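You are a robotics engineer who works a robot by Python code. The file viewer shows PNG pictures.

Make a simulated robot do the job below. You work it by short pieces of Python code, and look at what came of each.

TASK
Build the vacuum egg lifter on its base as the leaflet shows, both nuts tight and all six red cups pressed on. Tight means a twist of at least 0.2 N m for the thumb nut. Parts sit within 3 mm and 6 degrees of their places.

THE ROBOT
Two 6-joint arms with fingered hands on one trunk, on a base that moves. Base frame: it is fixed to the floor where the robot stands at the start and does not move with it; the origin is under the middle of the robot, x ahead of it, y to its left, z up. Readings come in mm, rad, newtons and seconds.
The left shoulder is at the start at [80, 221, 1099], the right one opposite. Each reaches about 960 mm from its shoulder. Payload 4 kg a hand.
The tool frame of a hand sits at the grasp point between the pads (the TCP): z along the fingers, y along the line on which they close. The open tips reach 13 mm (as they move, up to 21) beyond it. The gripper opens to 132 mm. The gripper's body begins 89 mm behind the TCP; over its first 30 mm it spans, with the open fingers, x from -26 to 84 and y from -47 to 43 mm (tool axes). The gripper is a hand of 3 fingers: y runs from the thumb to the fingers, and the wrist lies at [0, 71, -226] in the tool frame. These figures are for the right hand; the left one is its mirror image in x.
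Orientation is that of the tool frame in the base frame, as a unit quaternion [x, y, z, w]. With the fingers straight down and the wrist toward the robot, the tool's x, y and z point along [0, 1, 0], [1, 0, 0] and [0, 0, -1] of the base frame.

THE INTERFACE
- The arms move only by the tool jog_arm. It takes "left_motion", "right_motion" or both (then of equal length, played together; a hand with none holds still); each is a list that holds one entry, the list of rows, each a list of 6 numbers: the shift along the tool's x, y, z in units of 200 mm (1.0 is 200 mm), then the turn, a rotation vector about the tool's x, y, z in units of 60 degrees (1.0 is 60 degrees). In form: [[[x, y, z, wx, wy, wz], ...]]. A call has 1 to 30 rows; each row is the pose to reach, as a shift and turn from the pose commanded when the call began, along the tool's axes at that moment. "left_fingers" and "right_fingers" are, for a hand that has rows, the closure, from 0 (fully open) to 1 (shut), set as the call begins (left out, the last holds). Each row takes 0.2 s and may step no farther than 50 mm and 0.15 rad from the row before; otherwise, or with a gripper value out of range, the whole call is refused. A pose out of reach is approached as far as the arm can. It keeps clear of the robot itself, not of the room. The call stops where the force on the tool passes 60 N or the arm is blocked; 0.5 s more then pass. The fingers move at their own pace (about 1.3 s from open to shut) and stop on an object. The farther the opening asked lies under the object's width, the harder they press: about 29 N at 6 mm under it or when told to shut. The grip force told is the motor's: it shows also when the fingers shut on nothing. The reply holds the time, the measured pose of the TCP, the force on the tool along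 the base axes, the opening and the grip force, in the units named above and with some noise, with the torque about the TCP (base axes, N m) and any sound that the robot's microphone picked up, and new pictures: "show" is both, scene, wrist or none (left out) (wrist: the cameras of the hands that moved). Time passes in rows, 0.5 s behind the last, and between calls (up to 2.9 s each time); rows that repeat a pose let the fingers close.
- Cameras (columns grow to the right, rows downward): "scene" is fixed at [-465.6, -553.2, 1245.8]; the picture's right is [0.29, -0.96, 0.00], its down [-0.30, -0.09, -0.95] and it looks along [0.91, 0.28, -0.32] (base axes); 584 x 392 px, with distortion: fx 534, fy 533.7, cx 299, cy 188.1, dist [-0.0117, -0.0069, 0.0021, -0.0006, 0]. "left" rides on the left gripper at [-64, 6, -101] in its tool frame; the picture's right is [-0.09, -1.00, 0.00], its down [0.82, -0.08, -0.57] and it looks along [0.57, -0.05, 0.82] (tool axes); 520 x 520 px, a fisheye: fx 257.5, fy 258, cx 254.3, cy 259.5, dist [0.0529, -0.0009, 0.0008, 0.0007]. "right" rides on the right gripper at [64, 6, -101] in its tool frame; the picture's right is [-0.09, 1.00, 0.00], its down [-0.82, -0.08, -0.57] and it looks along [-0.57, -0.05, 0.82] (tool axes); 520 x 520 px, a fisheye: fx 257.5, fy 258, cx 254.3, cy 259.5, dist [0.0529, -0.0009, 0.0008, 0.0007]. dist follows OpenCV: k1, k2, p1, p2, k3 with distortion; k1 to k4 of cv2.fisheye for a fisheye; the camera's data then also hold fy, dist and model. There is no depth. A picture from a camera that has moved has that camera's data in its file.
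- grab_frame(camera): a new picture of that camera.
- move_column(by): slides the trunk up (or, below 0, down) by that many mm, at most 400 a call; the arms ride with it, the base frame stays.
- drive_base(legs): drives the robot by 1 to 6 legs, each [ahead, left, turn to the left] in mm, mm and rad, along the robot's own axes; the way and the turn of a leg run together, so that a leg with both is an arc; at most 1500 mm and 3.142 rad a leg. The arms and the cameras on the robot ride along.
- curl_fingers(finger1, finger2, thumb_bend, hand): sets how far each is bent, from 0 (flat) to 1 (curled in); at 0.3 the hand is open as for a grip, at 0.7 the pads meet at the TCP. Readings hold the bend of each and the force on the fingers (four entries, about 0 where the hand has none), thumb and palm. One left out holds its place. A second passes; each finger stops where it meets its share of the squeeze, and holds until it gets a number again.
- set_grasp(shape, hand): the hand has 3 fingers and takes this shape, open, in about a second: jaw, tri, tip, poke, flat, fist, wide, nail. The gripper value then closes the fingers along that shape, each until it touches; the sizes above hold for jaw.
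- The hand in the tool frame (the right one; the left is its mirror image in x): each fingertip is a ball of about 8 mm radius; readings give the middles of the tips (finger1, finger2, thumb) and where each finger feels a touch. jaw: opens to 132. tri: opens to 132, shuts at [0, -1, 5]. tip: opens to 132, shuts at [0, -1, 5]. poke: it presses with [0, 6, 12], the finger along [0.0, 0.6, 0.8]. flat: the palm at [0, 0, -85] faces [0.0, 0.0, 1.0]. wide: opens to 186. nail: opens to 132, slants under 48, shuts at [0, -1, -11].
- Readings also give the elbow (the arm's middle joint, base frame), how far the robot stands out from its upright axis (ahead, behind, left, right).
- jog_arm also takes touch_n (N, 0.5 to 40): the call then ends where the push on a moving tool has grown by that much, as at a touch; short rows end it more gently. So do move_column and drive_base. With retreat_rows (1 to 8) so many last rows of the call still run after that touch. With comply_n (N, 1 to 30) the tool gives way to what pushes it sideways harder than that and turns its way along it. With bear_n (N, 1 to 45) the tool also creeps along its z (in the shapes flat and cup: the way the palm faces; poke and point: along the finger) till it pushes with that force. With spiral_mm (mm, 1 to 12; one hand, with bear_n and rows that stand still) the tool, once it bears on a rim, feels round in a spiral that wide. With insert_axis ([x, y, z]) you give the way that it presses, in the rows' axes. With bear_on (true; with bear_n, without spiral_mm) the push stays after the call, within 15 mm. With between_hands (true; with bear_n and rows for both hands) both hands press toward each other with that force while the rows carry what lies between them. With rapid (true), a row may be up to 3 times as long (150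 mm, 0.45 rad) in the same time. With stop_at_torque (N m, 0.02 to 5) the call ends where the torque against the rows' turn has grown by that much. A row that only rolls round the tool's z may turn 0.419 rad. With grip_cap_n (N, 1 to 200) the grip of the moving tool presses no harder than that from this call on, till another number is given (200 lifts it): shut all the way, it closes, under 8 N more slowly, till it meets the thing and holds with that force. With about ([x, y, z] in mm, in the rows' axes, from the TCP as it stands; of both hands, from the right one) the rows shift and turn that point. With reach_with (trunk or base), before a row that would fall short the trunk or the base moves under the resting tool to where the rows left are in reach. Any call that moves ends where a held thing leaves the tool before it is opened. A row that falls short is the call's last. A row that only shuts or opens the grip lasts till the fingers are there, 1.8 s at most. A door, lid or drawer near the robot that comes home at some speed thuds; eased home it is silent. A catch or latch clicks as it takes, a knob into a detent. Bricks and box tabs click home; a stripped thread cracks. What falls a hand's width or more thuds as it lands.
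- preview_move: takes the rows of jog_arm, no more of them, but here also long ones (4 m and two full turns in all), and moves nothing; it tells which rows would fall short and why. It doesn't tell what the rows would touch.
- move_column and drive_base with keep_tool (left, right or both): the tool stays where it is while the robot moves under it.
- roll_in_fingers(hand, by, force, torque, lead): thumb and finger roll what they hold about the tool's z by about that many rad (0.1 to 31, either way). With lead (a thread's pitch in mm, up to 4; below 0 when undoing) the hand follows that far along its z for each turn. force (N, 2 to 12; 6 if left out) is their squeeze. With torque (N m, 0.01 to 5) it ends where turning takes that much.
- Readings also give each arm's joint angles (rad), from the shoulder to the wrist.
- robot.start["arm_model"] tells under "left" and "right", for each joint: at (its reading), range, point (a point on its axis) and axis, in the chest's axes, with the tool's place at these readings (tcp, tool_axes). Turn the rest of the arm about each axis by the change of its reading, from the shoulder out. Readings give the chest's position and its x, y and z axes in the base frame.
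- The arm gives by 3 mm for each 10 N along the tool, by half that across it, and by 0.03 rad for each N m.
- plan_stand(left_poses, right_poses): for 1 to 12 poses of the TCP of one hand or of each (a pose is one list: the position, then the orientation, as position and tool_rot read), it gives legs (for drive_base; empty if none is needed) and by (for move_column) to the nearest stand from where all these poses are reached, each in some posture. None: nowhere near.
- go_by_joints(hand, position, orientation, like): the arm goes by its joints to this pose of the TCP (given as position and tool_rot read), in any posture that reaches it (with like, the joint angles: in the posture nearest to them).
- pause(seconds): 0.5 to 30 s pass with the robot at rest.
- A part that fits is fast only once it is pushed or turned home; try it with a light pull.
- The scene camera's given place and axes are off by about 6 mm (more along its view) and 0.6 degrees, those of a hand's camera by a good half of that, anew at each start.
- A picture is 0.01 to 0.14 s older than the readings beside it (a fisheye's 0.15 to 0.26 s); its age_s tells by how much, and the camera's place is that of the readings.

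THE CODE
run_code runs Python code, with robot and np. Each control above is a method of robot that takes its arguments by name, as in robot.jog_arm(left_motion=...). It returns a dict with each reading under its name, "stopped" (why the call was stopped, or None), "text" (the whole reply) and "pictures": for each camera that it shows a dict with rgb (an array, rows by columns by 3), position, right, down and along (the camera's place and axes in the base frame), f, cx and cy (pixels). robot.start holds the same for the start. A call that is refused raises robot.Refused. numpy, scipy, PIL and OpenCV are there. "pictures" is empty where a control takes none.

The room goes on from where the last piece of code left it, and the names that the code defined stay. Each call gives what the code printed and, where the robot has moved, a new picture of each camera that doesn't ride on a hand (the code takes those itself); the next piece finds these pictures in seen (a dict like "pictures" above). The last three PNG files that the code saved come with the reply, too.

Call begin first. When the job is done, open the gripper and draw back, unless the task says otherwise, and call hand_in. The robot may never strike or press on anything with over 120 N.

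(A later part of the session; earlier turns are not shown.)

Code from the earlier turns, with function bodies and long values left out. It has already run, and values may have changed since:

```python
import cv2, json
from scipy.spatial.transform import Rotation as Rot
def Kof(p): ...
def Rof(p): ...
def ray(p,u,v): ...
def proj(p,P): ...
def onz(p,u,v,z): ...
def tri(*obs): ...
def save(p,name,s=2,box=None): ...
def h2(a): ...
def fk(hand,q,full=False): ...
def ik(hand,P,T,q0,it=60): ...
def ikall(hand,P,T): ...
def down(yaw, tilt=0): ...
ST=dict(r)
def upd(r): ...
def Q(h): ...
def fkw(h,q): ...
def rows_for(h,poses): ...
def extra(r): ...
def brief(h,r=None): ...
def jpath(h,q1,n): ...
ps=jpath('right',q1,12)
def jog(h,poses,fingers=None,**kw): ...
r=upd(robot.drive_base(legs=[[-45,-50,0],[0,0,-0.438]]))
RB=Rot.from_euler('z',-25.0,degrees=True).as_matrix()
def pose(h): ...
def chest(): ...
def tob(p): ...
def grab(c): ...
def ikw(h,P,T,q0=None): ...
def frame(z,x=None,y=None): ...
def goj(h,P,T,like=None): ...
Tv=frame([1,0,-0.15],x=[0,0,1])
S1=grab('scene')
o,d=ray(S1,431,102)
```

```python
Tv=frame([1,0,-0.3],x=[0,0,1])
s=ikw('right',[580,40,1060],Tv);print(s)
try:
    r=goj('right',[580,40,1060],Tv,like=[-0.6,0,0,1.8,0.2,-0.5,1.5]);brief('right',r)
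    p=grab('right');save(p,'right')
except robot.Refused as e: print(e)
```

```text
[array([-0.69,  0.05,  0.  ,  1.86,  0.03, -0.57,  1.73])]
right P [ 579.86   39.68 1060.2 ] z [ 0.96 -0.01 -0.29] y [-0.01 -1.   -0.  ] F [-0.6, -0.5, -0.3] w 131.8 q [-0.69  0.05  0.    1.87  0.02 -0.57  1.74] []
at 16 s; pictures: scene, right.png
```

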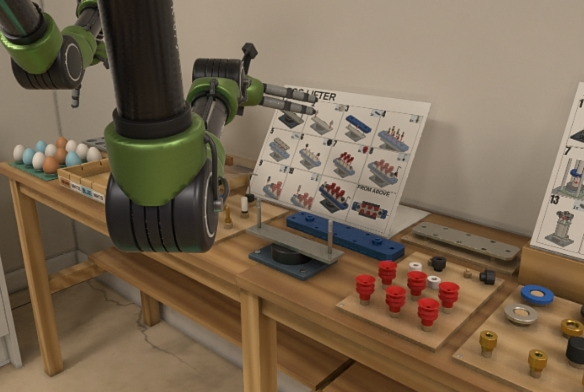

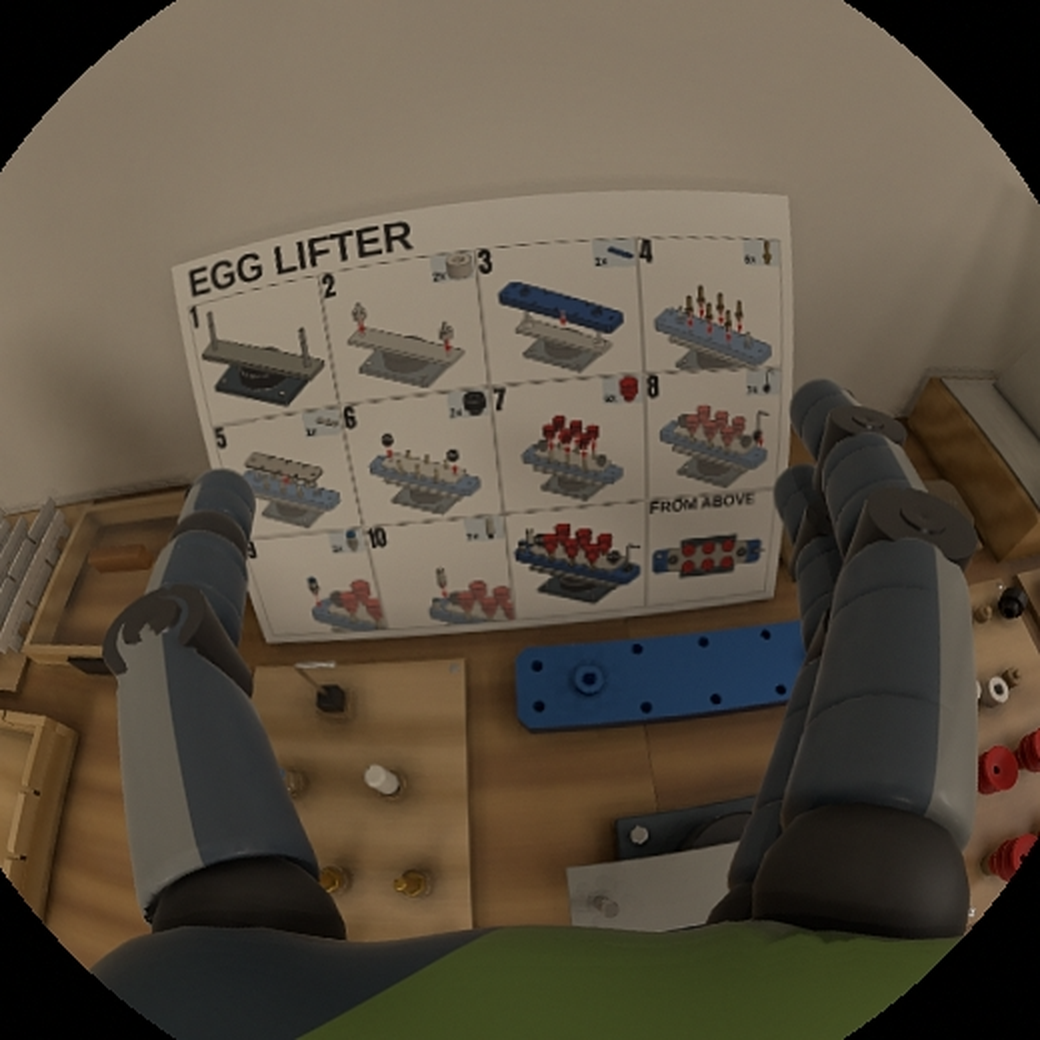

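```python
V0=p
cs=[]
for a,b in [((172,267),(284,86)),((789,195),(431,102)),((774,598),(386.3,236.3)),((268,641),(247,195))]:
    X,e=tri((V0,h2(a[0]),h2(a[1])),(S1,*b));print(X,e);cs.append(X)
def interp(P0,T0,P1,T1,step=25,astep=0.1):
    rv=Rot.from_matrix(T0.T@T1).as_rotvec()
    n=int(max(1,np.ceil(np.linalg.norm(P1-P0)/step),np.ceil(np.linalg.norm(rv)/astep)))
    return [(P0+(P1-P0)*t,T0@Rot.from_rotvec(rv*t).as_matrix()) for t in np.linspace(0,1,n+1)[1:]]
def move(h,P=None,T=None,step=25,astep=0.1,fingers=None,hold=0,quiet=False,**kw):
    P0,T0=pose(h)
    P=P0 if P is None else np.array(P,float);T=T0 if T is None else T
    ps=interp(P0,T0,P,T,step,astep);ps+= [ps[-1]]*hold
    for i in range(0,len(ps),30):
        r=jog(h,ps[i:i+30],fingers,**kw)
        if r['stopped']: break
    if not quiet or r['stopped']: brief(h,r)
    return r
def avg(c,n=4):
    ps=[grab(c) for i in range(n)]
    p=dict(ps[-1]);p['rgb']=np.mean([x['rgb'].astype(float) for x in ps],0).round().astype(np.uint8)
    for k in('position','right','down','along'): p[k]=np.mean([x[k] for x in ps],0)
    return p
def rect(p,O,U,Vv,w,h,s,gain=1.0):
    # plane picture: pixel (i,j) -> O+U*i/s+V*j/s
    ii,jj=np.meshgrid(np.arange(int(w*s))/s,np.arange(int(h*s))/s)
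    X=np.array(O,float)+ii.reshape(-1,1)*np.array(U,float)+jj.reshape(-1,1)*np.array(Vv,float)
    uv=proj(p,X).astype(np.float32).reshape(ii.shape+(2,))
    im=cv2.remap(p['rgb'],uv[...,0],uv[...,1],cv2.INTER_CUBIC)
    return np.clip(im.astype(float)*gain,0,255).astype(np.uint8)
```

```text
[ 810.61  257.95 1059.65] [2.1, 2.1]
[ 830.74 -151.27 1058.49] [4.4, 4.4]
[ 680.66 -152.2   802.2 ] [2.9, 2.9]
[672.37 259.5  800.22] [1.7, 1.7]
at 16 s; pictures: none, as the robot has not moved
```

```python
LO=np.array([813,260,1059.]);LU=np.array([0.03,-1,0]);LU/=np.linalg.norm(LU);LV=np.array([-0.48,0,-0.877])
Tv=frame([0.906,0,-0.423],x=[0,0,1])
def viewpose(s,l,d=175):
    cam=np.array([676+0.48*s,l,800+0.877*s])+d*np.array([-0.877,0,0.48])
    return cam+101*Tv[:,2]-64*Tv[:,0]
LV_=[]
for l in (150,-45):
    r=move('right',viewpose(270,l),Tv)
    p=avg('right',5);LV_.append(p)
    save(rect(p,LO+LU*(0 if l>50 else 200)+LV*20,LU,LV,215,190,5.5,1.5),'v%d'%len(LV_),1)
```

```text
right P [ 715.81  149.19 1019.4 ] z [ 0.91  0.01 -0.42] y [ 0.01 -1.    0.  ] F [1.0, 0.2, 0.3] w 131.8 q [-0.67  0.55  0.    1.14  0.17 -0.46  1.69] ["right joints allow a turn about the tool's z of: [0.175, -2.443]"]
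right P [ 717.12  -43.62 1020.  ] z [ 0.9  -0.   -0.43] y [-0. -1. -0.] F [0.4, 0.3, -0.3] w 131.8 q [-0.35  0.27  0.    1.56  0.59 -0.71  1.26] ["right joints allow a turn about the tool's z of: [3.665, -6.283]"]
at 20 s; pictures: scene, v1.png, v2.png
```

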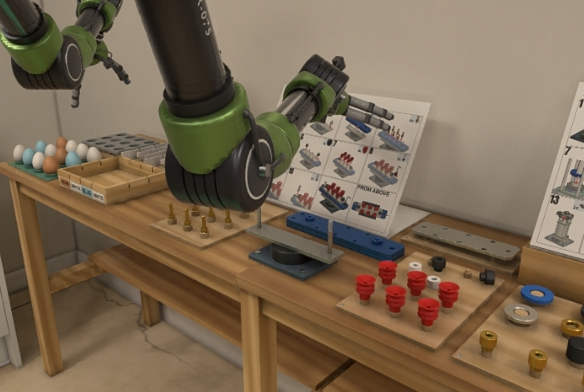

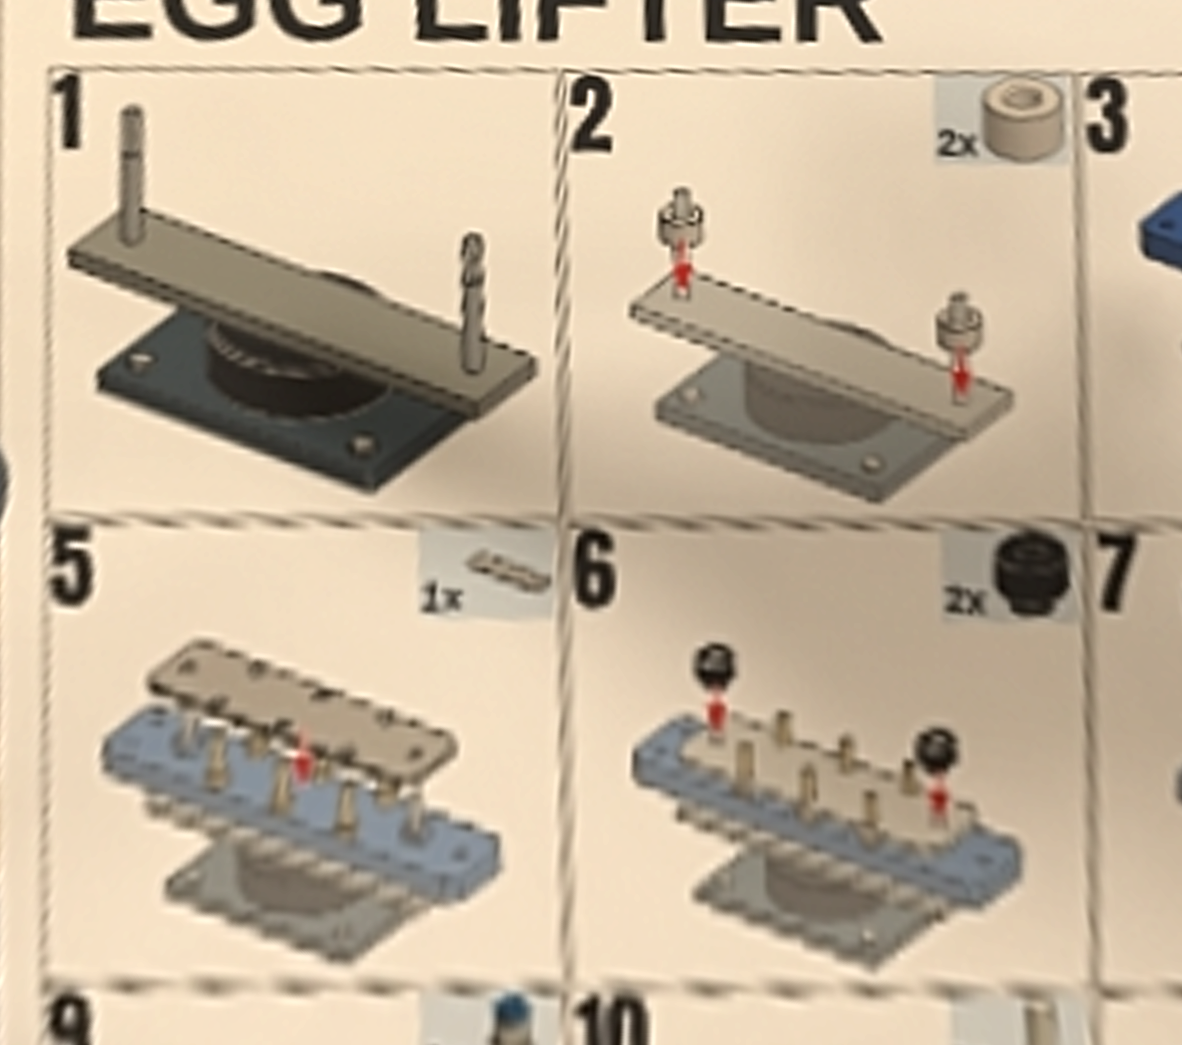

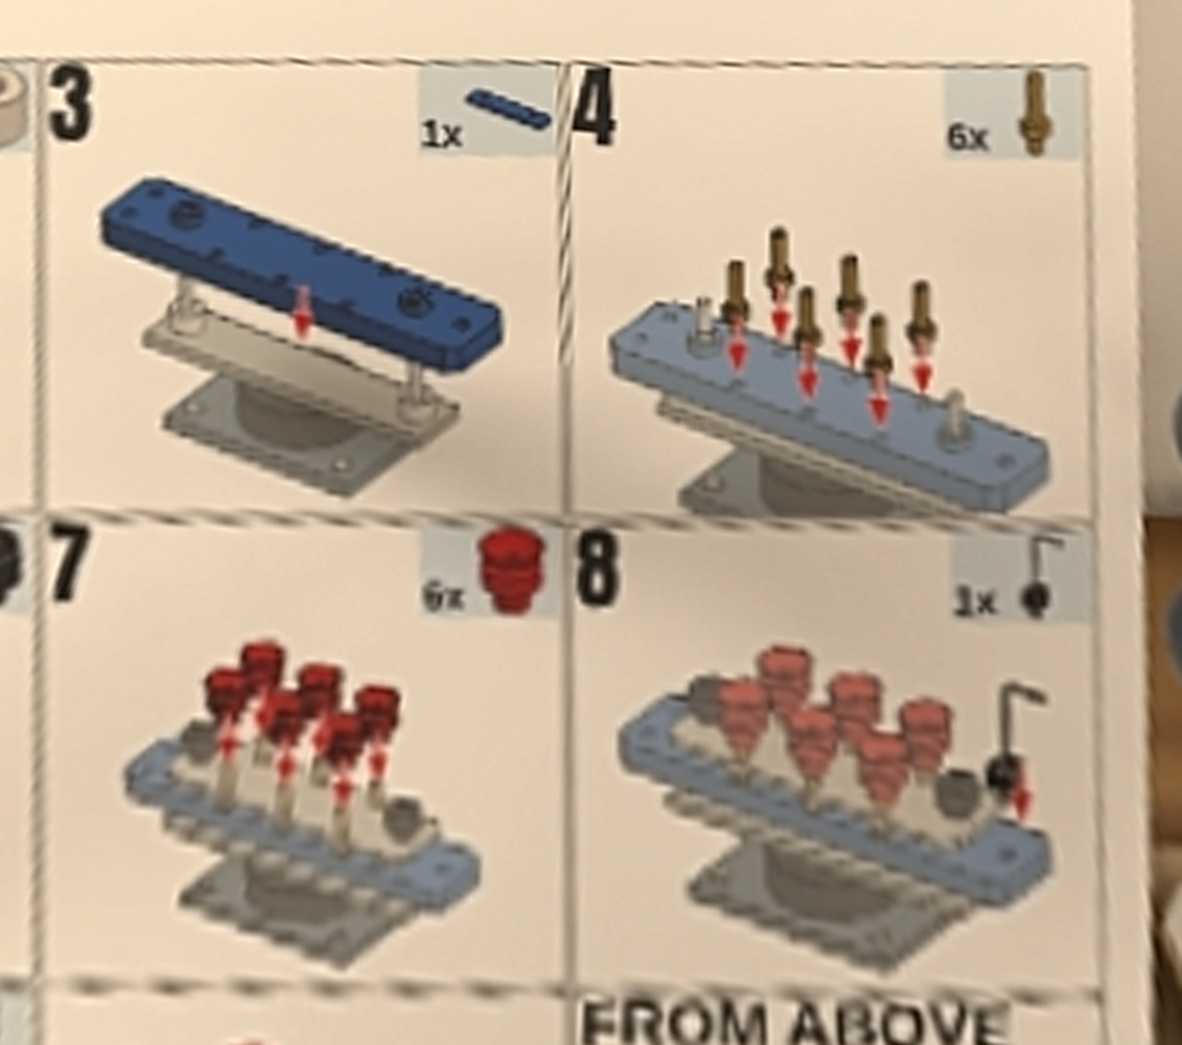

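```python
for l,s in ((-45,165),(150,185)):
    if l>0: move('right',viewpose(200,-45),Tv,quiet=True);move('right',viewpose(200,l),Tv,quiet=True)
    r=move('right',viewpose(s,l,170),Tv)
    p=avg('right',5);LV_.append(p)
    save(rect(p,LO+LU*(0 if l>50 else 200)+LV*110,LU,LV,215,190,5.5,1.5),'v%d'%len(LV_),1)
```

```text
right P [672.07 -45.43 927.1 ] z [ 0.91 -0.   -0.42] y [-0.01 -1.   -0.01] F [0.2, 0.8, -0.2] w 131.8 q [-0.39  0.15  0.    1.45  0.75 -0.49  1.06] ["right joints allow a turn about the tool's z of: [0.349, -5.236]"]
right P [681.41 149.15 941.5 ] z [ 0.91 -0.   -0.42] y [-0. -1. -0.] F [-0.5, -0.8, -0.2] w 131.8 q [-0.71  0.48  0.    1.02  0.1  -0.26  1.76] ["right joints allow a turn about the tool's z of: [0.0, -2.094]"]
at 27 s; pictures: scene, v3.png, v4.png
```

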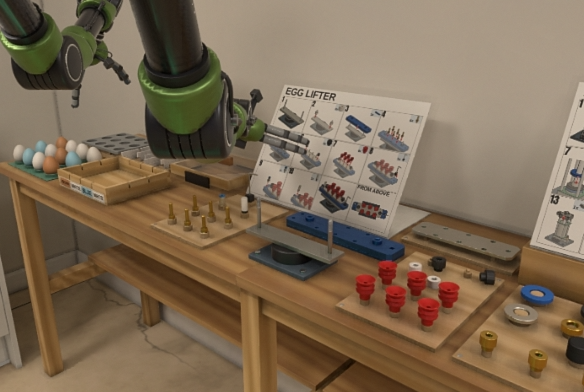

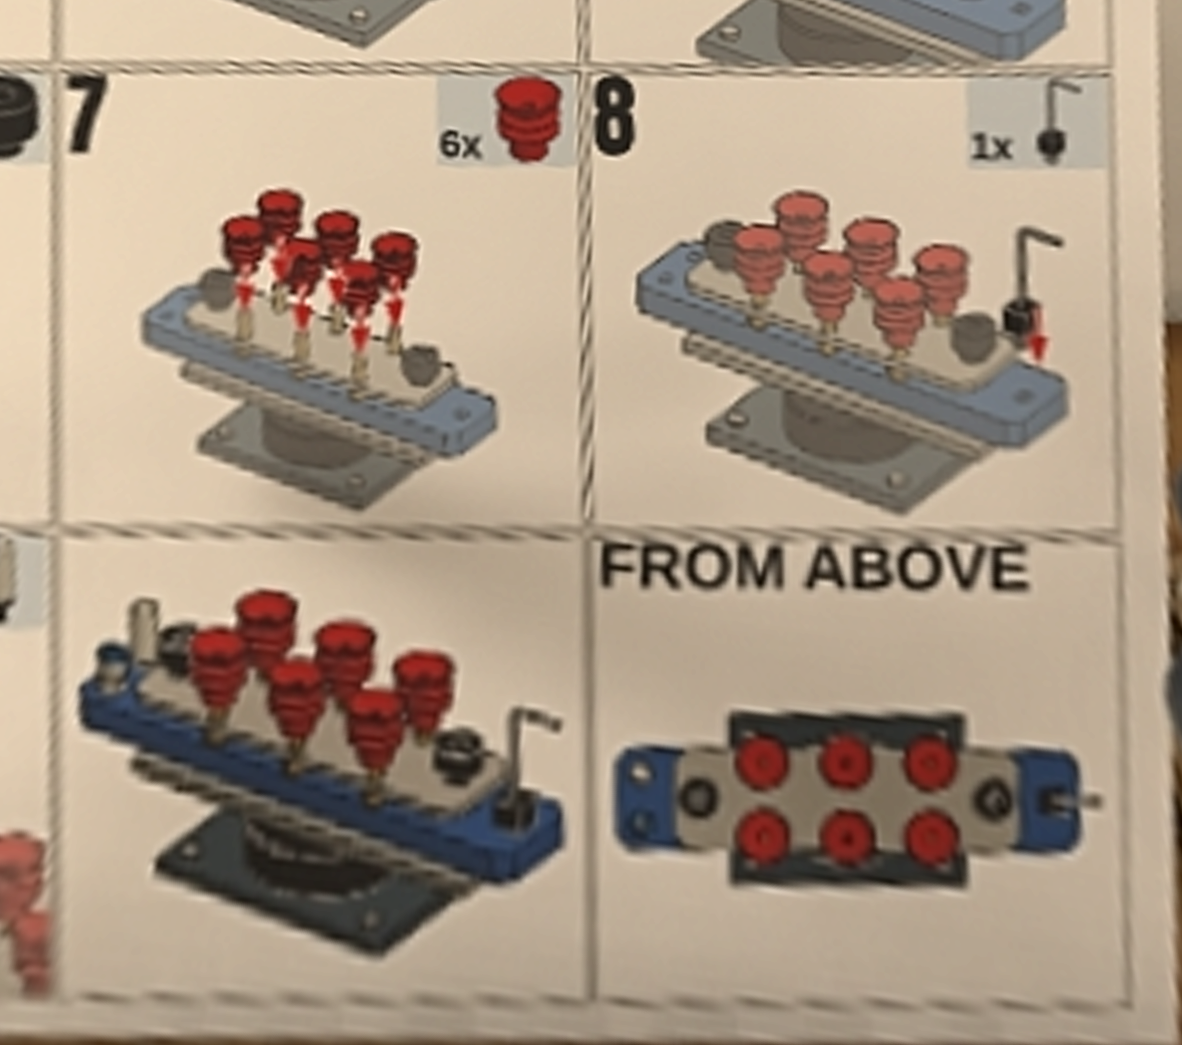

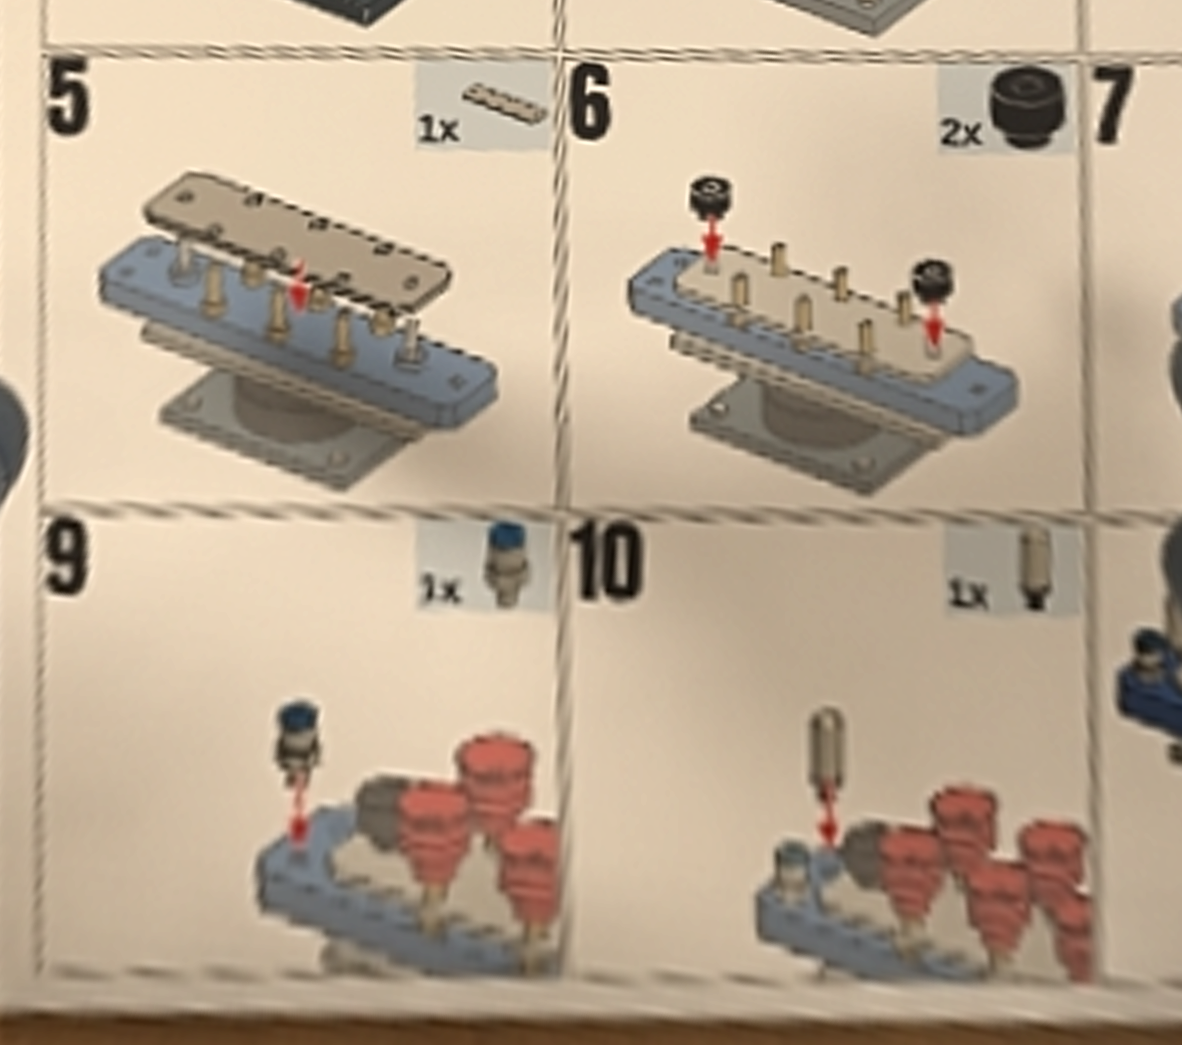

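```python
move('right',[620,100,1020],Tv,quiet=True)
move('right',[520,130,980],down(270))
SV=[]
p=avg('right',3);SV.append(p);save(p,'s1')
move('right',[520,-90,980],down(270))
p=avg('right',3);SV.append(p);save(p,'s2')
move('right',[540,-350,980],down(270))
p=avg('right',3);SV.append(p);save(p,'s3')
```

```text
right P [518.63 128.86 979.4 ] z [-0. -0. -1.] y [-0. -1.  0.] F [0.3, -0.2, -0.2] w 131.8 q [-0.63  0.56  0.    1.37  0.54 -1.48  2.29] ["right joints allow a turn about the tool's z of: [0.698, -1.047]"]
right P [519.57 -90.61 978.3 ] z [-0. -0. -1.] y [ 0. -1.  0.] F [0.1, -0.2, 0.0] w 131.8 q [-0.25  0.31  0.    1.77  0.69 -1.8   2.09] ["right joints allow a turn about the tool's z of: [1.047, -0.349]"]
right P [ 535.52 -265.12  978.5 ] z [ 0.    0.01 -1.  ] y [ 0.   -1.   -0.01] F [-0.2, -0.4, -0.8] w 131.8 q [ 0.13  0.32  0.    1.76  0.8  -2.01  1.83] ['right hand out of reach, approached as far as the arm can: row 8 (row 8: joint 5 at its end (1 is at the shoulder); short by 14.0 mm and 0.0 rad)', "right joints allow a turn about the tool's z of: [1.396, 0.0]"]
at 36 s; pictures: scene, s1.png, s2.png, s3.png
```

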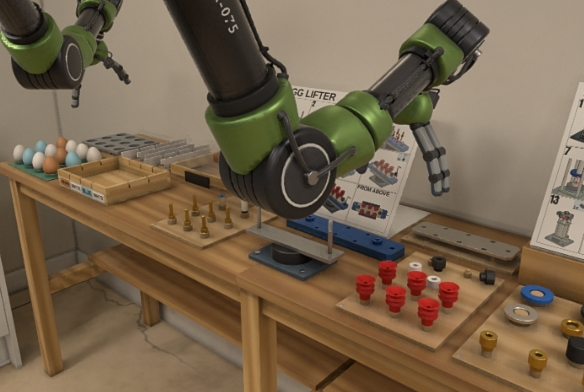

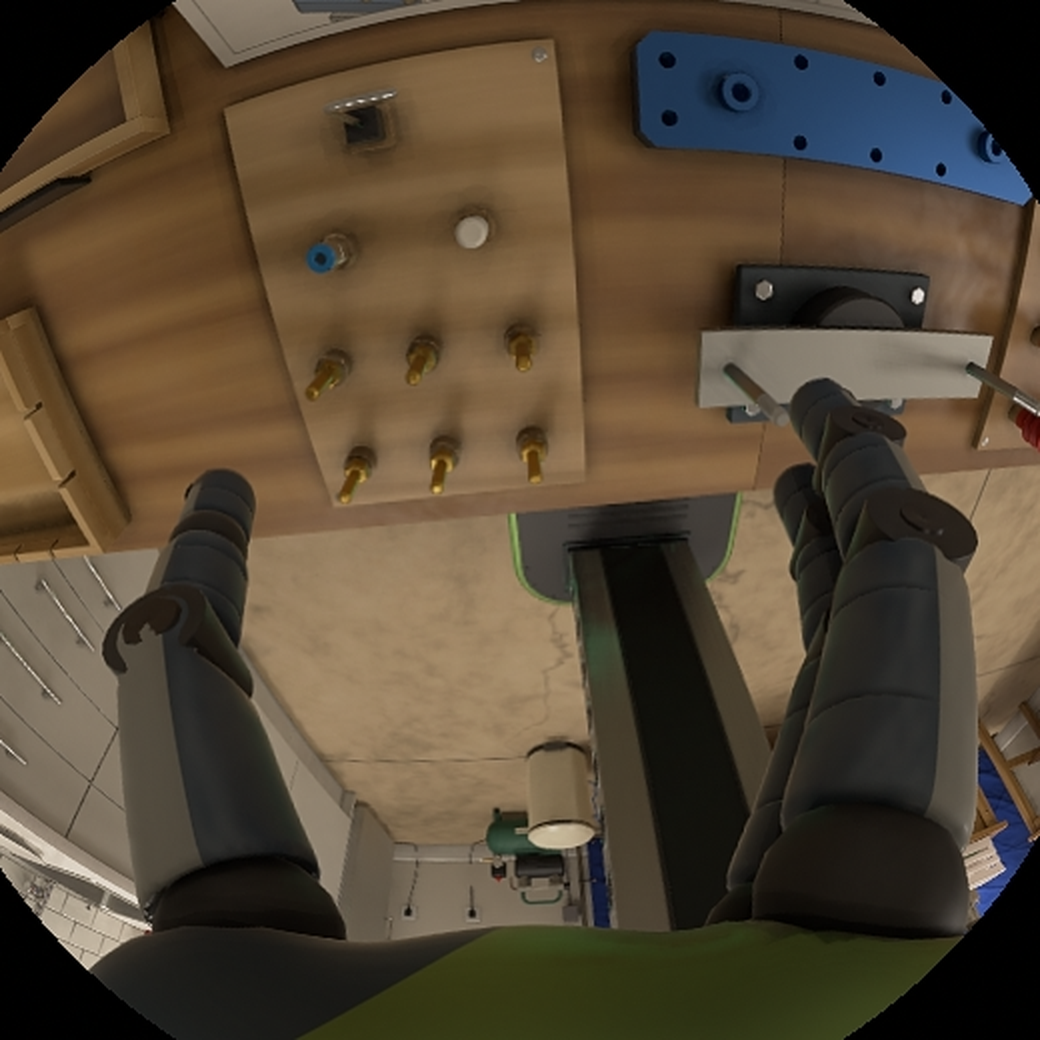

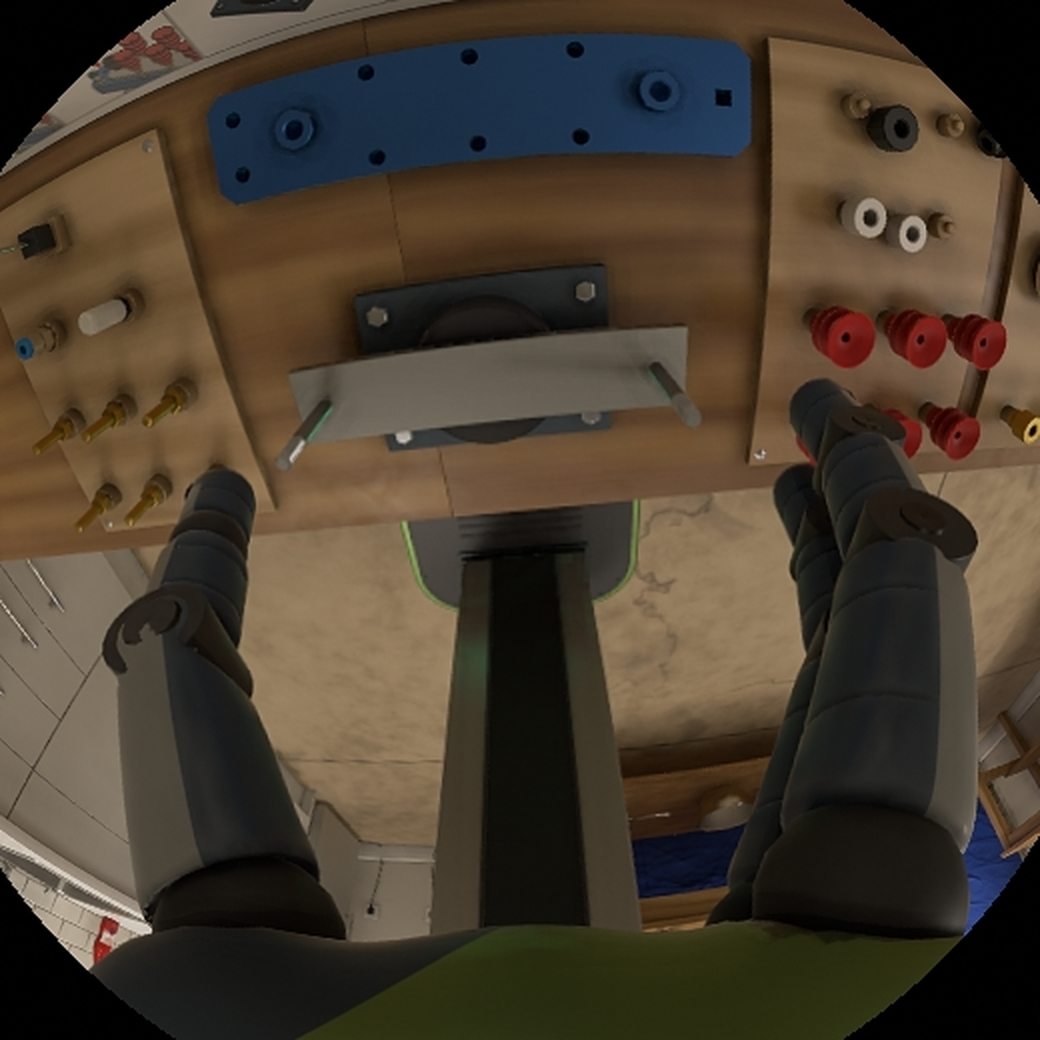

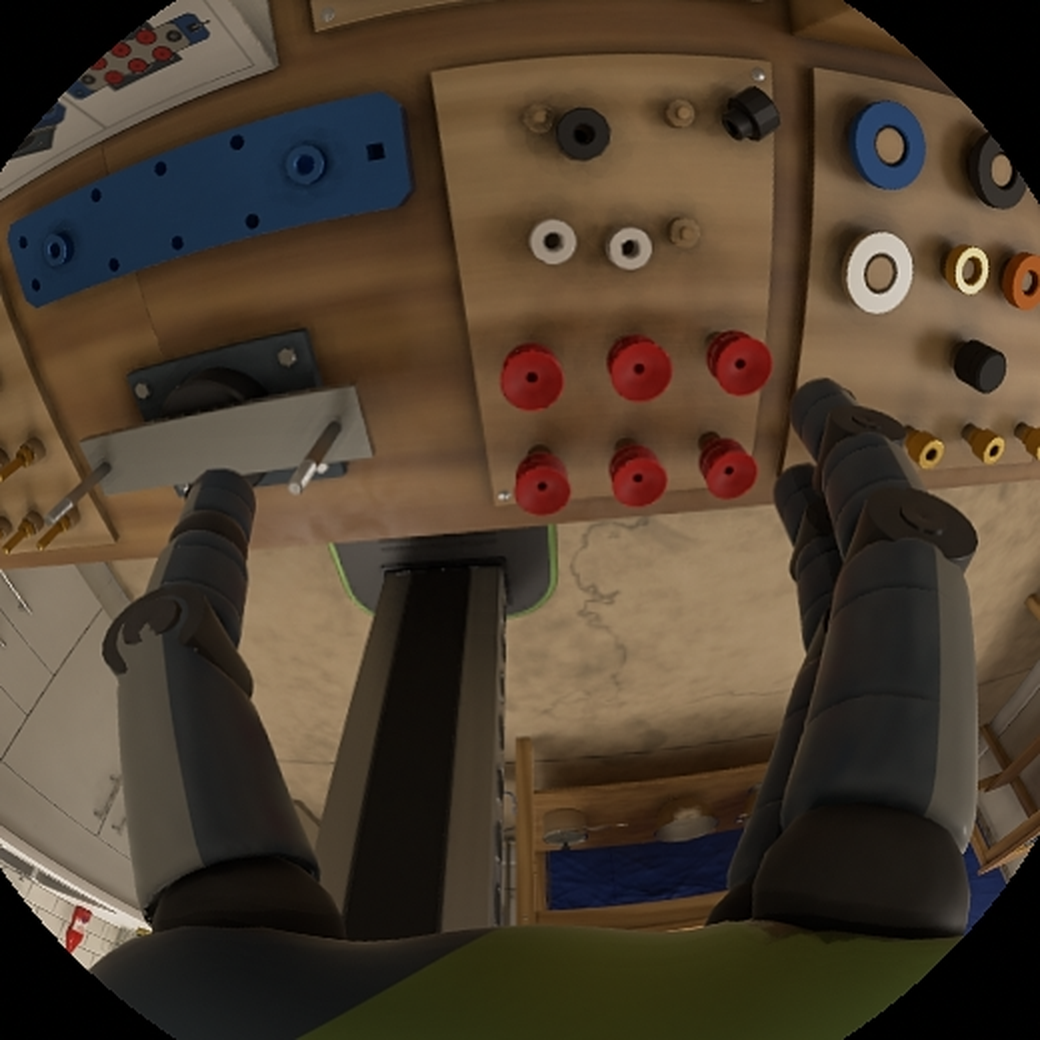

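```python
g=[grab('right') for i in range(4)]
for x in g: print(x['position'],np.round(x['along']*1000,1))
for i in range(3):
    r=upd(robot.pause(seconds=0.5));print(r['right_position'],r['right_tool_rot'],r['right_joint angles'])
p=grab('right');P,T=pose('right');print(T.T@(p['position']-P),np.round(T.T@Rof(p),4))
c,C=chest()
for dz in (0,80,150):
  for da in (0,70):
    print('dz',dz,'da',da)
    for nm,P in (('cupFR',[440,-390,840]),('cupFRup',[440,-390,930]),('nut',[640,-400,815]),('plate',[750,-330,830]),('studL',[480,20,900]),('stemL',[440,210,830])):
        out=[]
        for yaw in (225,250,270,300):
            q,e=ik('right',np.array(P)-c-[da,0,dz],down(yaw),[-0.2,0.4,0,1.5,0.6,-1.5,2.1]);out.append('%s q4=%.2f q6=%.2f q7=%.2f'%('ok' if e<2e-3 else 'NO',q[3],q[5],q[6]))
        print('  ',nm,out)
```

```text
[ 597.56 -270.39 1079.5 ] [-567.4   61.1 -821.2]
[ 597.56 -270.39 1079.5 ] [-567.4   61.1 -821.2]
[ 597.56 -270.39 1079.5 ] [-567.4   61.1 -821.2]
[ 597.56 -270.39 1079.5 ] [-567.4   61.1 -821.2]
[373.8, -466.7, 978.9] [0.976, -0.216, 0.002, -0.003] [0.126, 0.321, 0.0, 1.756, 0.796, -2.014, 1.833]
[375.2, -465.9, 977.6] [0.976, -0.216, 0.003, -0.003] [0.126, 0.321, 0.0, 1.756, 0.796, -2.014, 1.833]
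[375.2, -465.8, 977.6] [0.976, -0.216, 0.003, -0.003] [0.126, 0.321, 0.0, 1.756, 0.796, -2.014, 1.833]
[  62.06    4.57 -102.25] [[-0.09 -0.81 -0.57]
 [ 1.   -0.08 -0.05]
 [-0.   -0.58  0.82]]
dz 0 da 0
   cupFR ['ok q4=1.80 q6=-1.50 q7=1.95', 'ok q4=1.72 q6=-1.77 q7=1.60', 'ok q4=1.64 q6=-1.98 q7=1.33', 'NO q4=1.56 q6=-2.01 q7=0.88']
   cupFRup ['ok q4=2.02 q6=-1.71 q7=2.11', 'ok q4=1.93 q6=-1.97 q7=1.79', 'NO q4=1.86 q6=-2.01 q7=1.53', 'NO q4=1.80 q6=-2.01 q7=1.09']
   nut ['ok q4=0.98 q6=-1.20 q7=1.90', 'ok q4=0.77 q6=-1.42 q7=1.48', 'ok q4=0.49 q6=-1.53 q7=1.14', 'NO q4=0.43 q6=-1.78 q7=0.74']
   plate ['NO q4=0.03 q6=-0.78 q7=1.74', 'NO q4=0.03 q6=-1.08 q7=1.41', 'NO q4=0.03 q6=-1.30 q7=1.16', 'NO q4=0.03 q6=-1.58 q7=0.78']
   studL ['ok q4=1.69 q6=-1.20 q7=2.96', 'ok q4=1.64 q6=-1.32 q7=2.48', 'ok q4=1.58 q6=-1.48 q7=2.14', 'ok q4=1.43 q6=-1.77 q7=1.70']
   stemL ['NO q4=1.03 q6=-0.85 q7=3.00', 'ok q4=1.03 q6=-0.88 q7=2.70', 'ok q4=0.95 q6=-1.01 q7=2.24', 'ok q4=0.71 q6=-1.25 q7=1.68']
dz 0 da 70
   cupFR ['ok q4=1.96 q6=-1.56 q7=1.87', 'ok q4=1.89 q6=-1.84 q7=1.54', 'NO q4=1.83 q6=-2.01 q7=1.28', 'NO q4=1.77 q6=-2.01 q7=0.82']
   cupFRup ['ok q4=2.18 q6=-1.77 q7=2.04', 'NO q4=2.11 q6=-2.01 q7=1.73', 'NO q4=2.05 q6=-2.01 q7=1.49', 'NO q4=2.03 q6=-2.01 q7=1.07']
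   nut ['ok q4=1.31 q6=-1.32 q7=1.93', 'ok q4=1.18 q6=-1.57 q7=1.55', 'ok q4=1.05 q6=-1.75 q7=1.26', 'ok q4=0.86 q6=-1.95 q7=0.79']
   plate ['ok q4=0.89 q6=-1.11 q7=2.01', 'ok q4=0.65 q6=-1.32 q7=1.57', 'NO q4=0.29 q6=-1.40 q7=1.19', 'NO q4=0.16 q6=-1.62 q7=0.78']
   studL ['NO q4=1.87 q6=-1.22 q7=3.00', 'ok q4=1.84 q6=-1.32 q7=2.57', 'ok q4=1.78 q6=-1.48 q7=2.24', 'ok q4=1.67 q6=-1.78 q7=1.80']
   stemL ['NO q4=1.22 q6=-0.94 q7=3.00', 'ok q4=1.24 q6=-0.93 q7=2.85', 'ok q4=1.19 q6=-1.04 q7=2.40', 'ok q4=1.04 q6=-1.30 q7=1.85']
dz 80 da 0
   cupFR ['ok q4=1.56 q6=-1.32 q7=1.80', 'ok q4=1.47 q6=-1.59 q7=1.45', 'ok q4=1.39 q6=-1.79 q7=1.18', 'NO q4=1.28 q6=-2.01 q7=0.75']
   cupFRup ['ok q4=1.83 q6=-1.52 q7=1.97', 'ok q4=1.74 q6=-1.80 q7=1.62', 'ok q4=1.67 q6=-2.00 q7=1.35', 'NO q4=1.59 q6=-2.01 q7=0.90']
   nut ['ok q4=0.43 q6=-0.91 q7=1.61', 'NO q4=0.07 q6=-1.07 q7=1.17', 'NO q4=0.11 q6=-1.29 q7=0.97', 'NO q4=0.43 q6=-1.69 q7=0.69']
   plate ['NO q4=0.03 q6=-0.68 q7=1.73', 'NO q4=0.03 q6=-0.99 q7=1.37', 'NO q4=0.03 q6=-1.22 q7=1.12', 'NO q4=0.03 q6=-1.50 q7=0.74']
   studL ['ok q4=1.48 q6=-0.97 q7=2.92', 'ok q4=1.43 q6=-1.11 q7=2.37', 'ok q4=1.36 q6=-1.30 q7=2.01', 'ok q4=1.20 q6=-1.60 q7=1.55']
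   stemL ['NO q4=0.59 q6=-0.53 q7=3.00', 'ok q4=0.58 q6=-0.57 q7=2.53', 'ok q4=0.37 q6=-0.69 q7=1.93', 'NO q4=0.14 q6=-0.96 q7=1.40']
dz 80 da 70
   cupFR ['ok q4=1.72 q6=-1.38 q7=1.72', 'ok q4=1.65 q6=-1.66 q7=1.39', 'ok q4=1.58 q6=-1.86 q7=1.13', 'NO q4=1.51 q6=-2.01 q7=0.69']
   cupFRup ['ok q4=1.99 q6=-1.58 q7=1.89', 'ok q4=1.91 q6=-1.86 q7=1.56', 'NO q4=1.85 q6=-2.01 q7=1.30', 'NO q4=1.81 q6=-2.01 q7=0.84']
   nut ['ok q4=0.99 q6=-1.11 q7=1.76', 'ok q4=0.81 q6=-1.35 q7=1.37', 'ok q4=0.60 q6=-1.49 q7=1.06', 'NO q4=0.49 q6=-1.69 q7=0.66']
   plate ['NO q4=0.29 q6=-0.80 q7=1.68', 'NO q4=0.03 q6=-1.00 q7=1.27', 'NO q4=0.03 q6=-1.21 q7=1.06', 'NO q4=0.11 q6=-1.51 q7=0.73']
   studL ['NO q4=1.66 q6=-0.99 q7=3.00', 'ok q4=1.63 q6=-1.11 q7=2.48', 'ok q4=1.58 q6=-1.29 q7=2.11', 'ok q4=1.46 q6=-1.60 q7=1.66']
   stemL ['NO q4=0.89 q6=-0.68 q7=3.00', 'ok q4=0.92 q6=-0.67 q7=2.77', 'ok q4=0.85 q6=-0.80 q7=2.23', 'ok q4=0.61 q6=-1.06 q7=1.62']
dz 150 da 0
   cupFR ['ok q4=1.29 q6=-1.15 q7=1.66', 'ok q4=1.19 q6=-1.42 q7=1.31', 'ok q4=1.10 q6=-1.60 q7=1.04', 'ok q4=0.97 q6=-1.80 q7=0.64']
   cupFRup ['ok q4=1.63 q6=-1.36 q7=1.84', 'ok q4=1.54 q6=-1.64 q7=1.49', 'ok q4=1.46 q6=-1.84 q7=1.22', 'NO q4=1.36 q6=-2.01 q7=0.78']
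   nut ['NO q4=0.03 q6=-0.69 q7=1.39', 'NO q4=0.03 q6=-0.98 q7=1.13', 'NO q4=0.07 q6=-1.20 q7=0.93', 'NO q4=0.19 q6=-1.46 q7=0.60']
   plate ['NO q4=0.03 q6=-0.58 q7=1.76', 'NO q4=0.03 q6=-0.91 q7=1.36', 'NO q4=0.03 q6=-1.14 q7=1.10', 'NO q4=0.03 q6=-1.43 q7=0.72']
   studL ['ok q4=1.24 q6=-0.76 q7=2.88', 'ok q4=1.19 q6=-0.92 q7=2.25', 'ok q4=1.10 q6=-1.12 q7=1.87', 'ok q4=0.91 q6=-1.41 q7=1.40']
   stemL ['NO q4=0.43 q6=-0.35 q7=3.00', 'NO q4=0.49 q6=-0.43 q7=2.63', 'NO q4=0.14 q6=-0.49 q7=1.81', 'NO q4=0.05 q6=-0.84 q7=1.34']
dz 150 da 70
   cupFR ['ok q4=1.46 q6=-1.22 q7=1.58', 'ok q4=1.38 q6=-1.50 q7=1.25', 'ok q4=1.32 q6=-1.68 q7=1.00', 'ok q4=1.23 q6=-1.88 q7=0.60']
   cupFRup ['ok q4=1.79 q6=-1.42 q7=1.76', 'ok q4=1.71 q6=-1.71 q7=1.42', 'ok q4=1.65 q6=-1.91 q7=1.16', 'NO q4=1.58 q6=-2.01 q7=0.72']
   nut ['ok q4=0.43 q6=-0.85 q7=1.44', 'NO q4=0.16 q6=-1.05 q7=1.07', 'NO q4=0.43 q6=-1.35 q7=0.97', 'NO q4=0.43 q6=-1.59 q7=0.62']
   plate ['NO q4=0.03 q6=-0.61 q7=1.56', 'NO q4=0.03 q6=-0.92 q7=1.25', 'NO q4=0.03 q6=-1.14 q7=1.03', 'NO q4=0.06 q6=-1.42 q7=0.69']
   studL ['NO q4=1.44 q6=-0.79 q7=3.00', 'ok q4=1.41 q6=-0.92 q7=2.38', 'ok q4=1.35 q6=-1.12 q7=1.98', 'ok q4=1.21 q6=-1.44 q7=1.52']
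   stemL ['NO q4=0.31 q6=-0.34 q7=3.00', 'NO q4=0.21 q6=-0.26 q7=2.35', 'NO q4=0.31 q6=-0.51 q7=1.92', 'NO q4=0.43 q6=-0.92 q7=1.53']
at 37 s; pictures: scene
```

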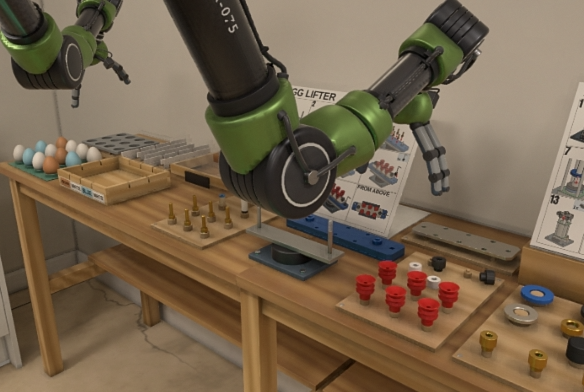

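```python
for i in range(6):
    r=upd(robot.pause(seconds=0.5));p=grab('right');P,T=pose('right')
    print(r['clock'],r['right_position'],r['right_tool_rot'],r['chest position'],r['robot x, y, heading'],p['position'],T.T@(p['position']-P))
```

```text
38.0 [375.2, -465.8, 977.6] [0.976, -0.216, 0.003, -0.003] [-39.6, -50.6, 1416.6] [-39.7, -47.3, -0.427] [ 598.5  -268.85 1080.1 ] [  62.06    4.57 -102.25]
38.5 [375.2, -465.8, 977.6] [0.976, -0.216, 0.003, -0.003] [-39.6, -50.6, 1416.6] [-39.7, -47.3, -0.427] [ 598.5  -268.85 1080.1 ] [  62.06    4.57 -102.25]
39.0 [375.2, -465.8, 977.6] [0.976, -0.216, 0.003, -0.003] [-39.6, -50.6, 1416.6] [-39.7, -47.3, -0.427] [ 598.5  -268.85 1080.1 ] [  62.06    4.57 -102.25]
39.5 [375.2, -465.8, 977.6] [0.976, -0.216, 0.003, -0.003] [-39.6, -50.6, 1416.6] [-39.7, -47.3, -0.427] [ 598.5  -268.85 1080.1 ] [  62.06    4.57 -102.25]
40.0 [375.2, -465.9, 977.6] [0.976, -0.216, 0.003, -0.003] [-39.6, -50.6, 1416.6] [-39.7, -47.3, -0.427] [ 598.5  -268.85 1080.1 ] [  62.02    4.48 -102.25]
40.5 [375.2, -465.9, 977.6] [0.976, -0.216, 0.003, -0.003] [-39.6, -50.6, 1416.6] [-39.7, -47.3, -0.427] [ 598.5  -268.85 1080.1 ] [  62.02    4.48 -102.25]
at 40 s; pictures: scene
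```

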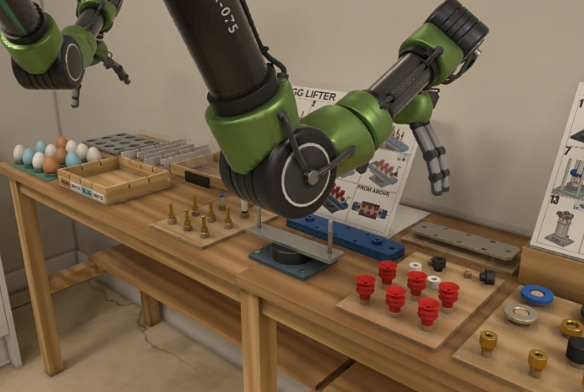

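```python
move('right',[500,-120,990],down(255),quiet=True)
r=upd(robot.drive_base(legs=[[70,-50,-0.008]]));print(extra(r),ST['robot x, y, heading'],chest()[0])
def settle(t=1.0): return upd(robot.pause(seconds=t))
def look(h='right',n=3,t=1.0):
    settle(t); return avg(h,n)
def tilt(T,axis,deg): return Rot.from_rotvec(np.array(axis,float)*np.radians(deg)).as_matrix()@T
plan=[([560,-90,970],down(270)),([570,-200,950],down(225)),([560,-10,950],down(305)),([560,-80,960],tilt(down(270),[0,1,0],-35)),([600,-230,930],tilt(down(260),[0,1,0],-25)),([560,-100,960],tilt(down(250),[1,0,0],25))]
for P,T in plan:
    q,e=ikw('right',P,T,Q('right'));print(q,e)
```

```text
[] [-0.1, -126.1, -0.435] [  52.54 -109.12 1416.9 ]
[-0.37  0.29  0.    1.77  0.65 -1.72  2.16] 8.535941060128701e-07
[-0.2   0.11  0.    1.95  0.36 -1.46  2.63] 3.168306308354231e-06
[-0.51  0.47  0.    1.44  0.74 -1.89  1.72] 5.707024380609582e-07
[-0.54 -0.04  0.    2.03  0.36 -1.17  1.89] 1.8807989416696768e-07
[-0.08 -0.02  0.    1.95  0.65 -1.36  1.73] 2.632325633734249e-07
[-0.18  0.11  0.    1.83  0.98 -1.38  2.26] 5.186661895417431e-06
at 44 s; pictures: scene
```

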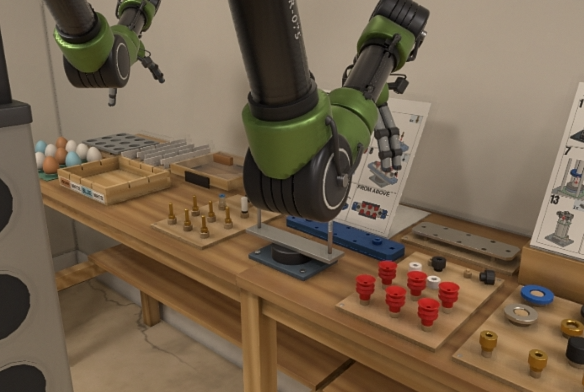

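```python
CV=[]
for P,T in plan:
    move('right',P,T);CV.append(look())
def sheet(ps,name,cols=3,s=1,gain=1.2):
    ims=[np.clip((p['rgb'] if isinstance(p,dict) else p)*float(gain),0,255).astype(np.uint8) for p in ps]
    while len(ims)%cols: ims.append(ims[0]*0)
    save(np.vstack([np.hstack(ims[i:i+cols]) for i in range(0,len(ims),cols)]),name,s)
sheet(CV,'cal')
```

```text
right P [560.36 -92.66 969.3 ] z [-0. -0. -1.] y [ 0. -1.  0.] F [0.0, 0.0, 0.0] w 131.8 q [-0.37  0.28  0.    1.79  0.65 -1.73  2.16] ["right joints allow a turn about the tool's z of: [0.873, -0.524]"]
right P [ 572.61 -199.61  949.7 ] z [-0.  0. -1.] y [-0.71 -0.7  -0.  ] F [0.8, -0.2, -0.8] w 131.8 q [-0.2   0.11  0.    1.96  0.36 -1.45  2.64] ["right joints allow a turn about the tool's z of: [0.349, -1.047]"]
right P [558.41  -8.73 947.9 ] z [ 0.   -0.01 -1.  ] y [ 0.58 -0.82  0.01] F [0.0, 0.0, -0.3] w 131.8 q [-0.52  0.46  0.    1.46  0.73 -1.89  1.72] ["right joints allow a turn about the tool's z of: [1.396, -0.175]"]
right P [560.1  -79.32 960.6 ] z [ 0.57  0.   -0.82] y [-0. -1. -0.] F [-0.5, 0.4, -0.5] w 131.8 q [-0.54 -0.04  0.    2.04  0.36 -1.17  1.9 ] ["right joints allow a turn about the tool's z of: [0.698, -1.222]"]
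right P [ 598.31 -231.54  929.8 ] z [ 0.43  0.   -0.9 ] y [-0.15 -0.99 -0.08] F [0.1, -0.1, 0.1] w 131.8 q [-0.08 -0.03  0.    1.97  0.66 -1.35  1.72] ["right joints allow a turn about the tool's z of: [1.047, -1.047]"]
right P [ 562.02 -100.94  961.2 ] z [-0.    0.43 -0.9 ] y [-0.34 -0.85 -0.4 ] F [0.3, 0.1, -1.2] w 131.8 q [-0.18  0.11  0.    1.84  0.99 -1.38  2.27] ["right joints allow a turn about the tool's z of: [0.524, -1.047]"]
at 63 s; pictures: scene, cal.png
```

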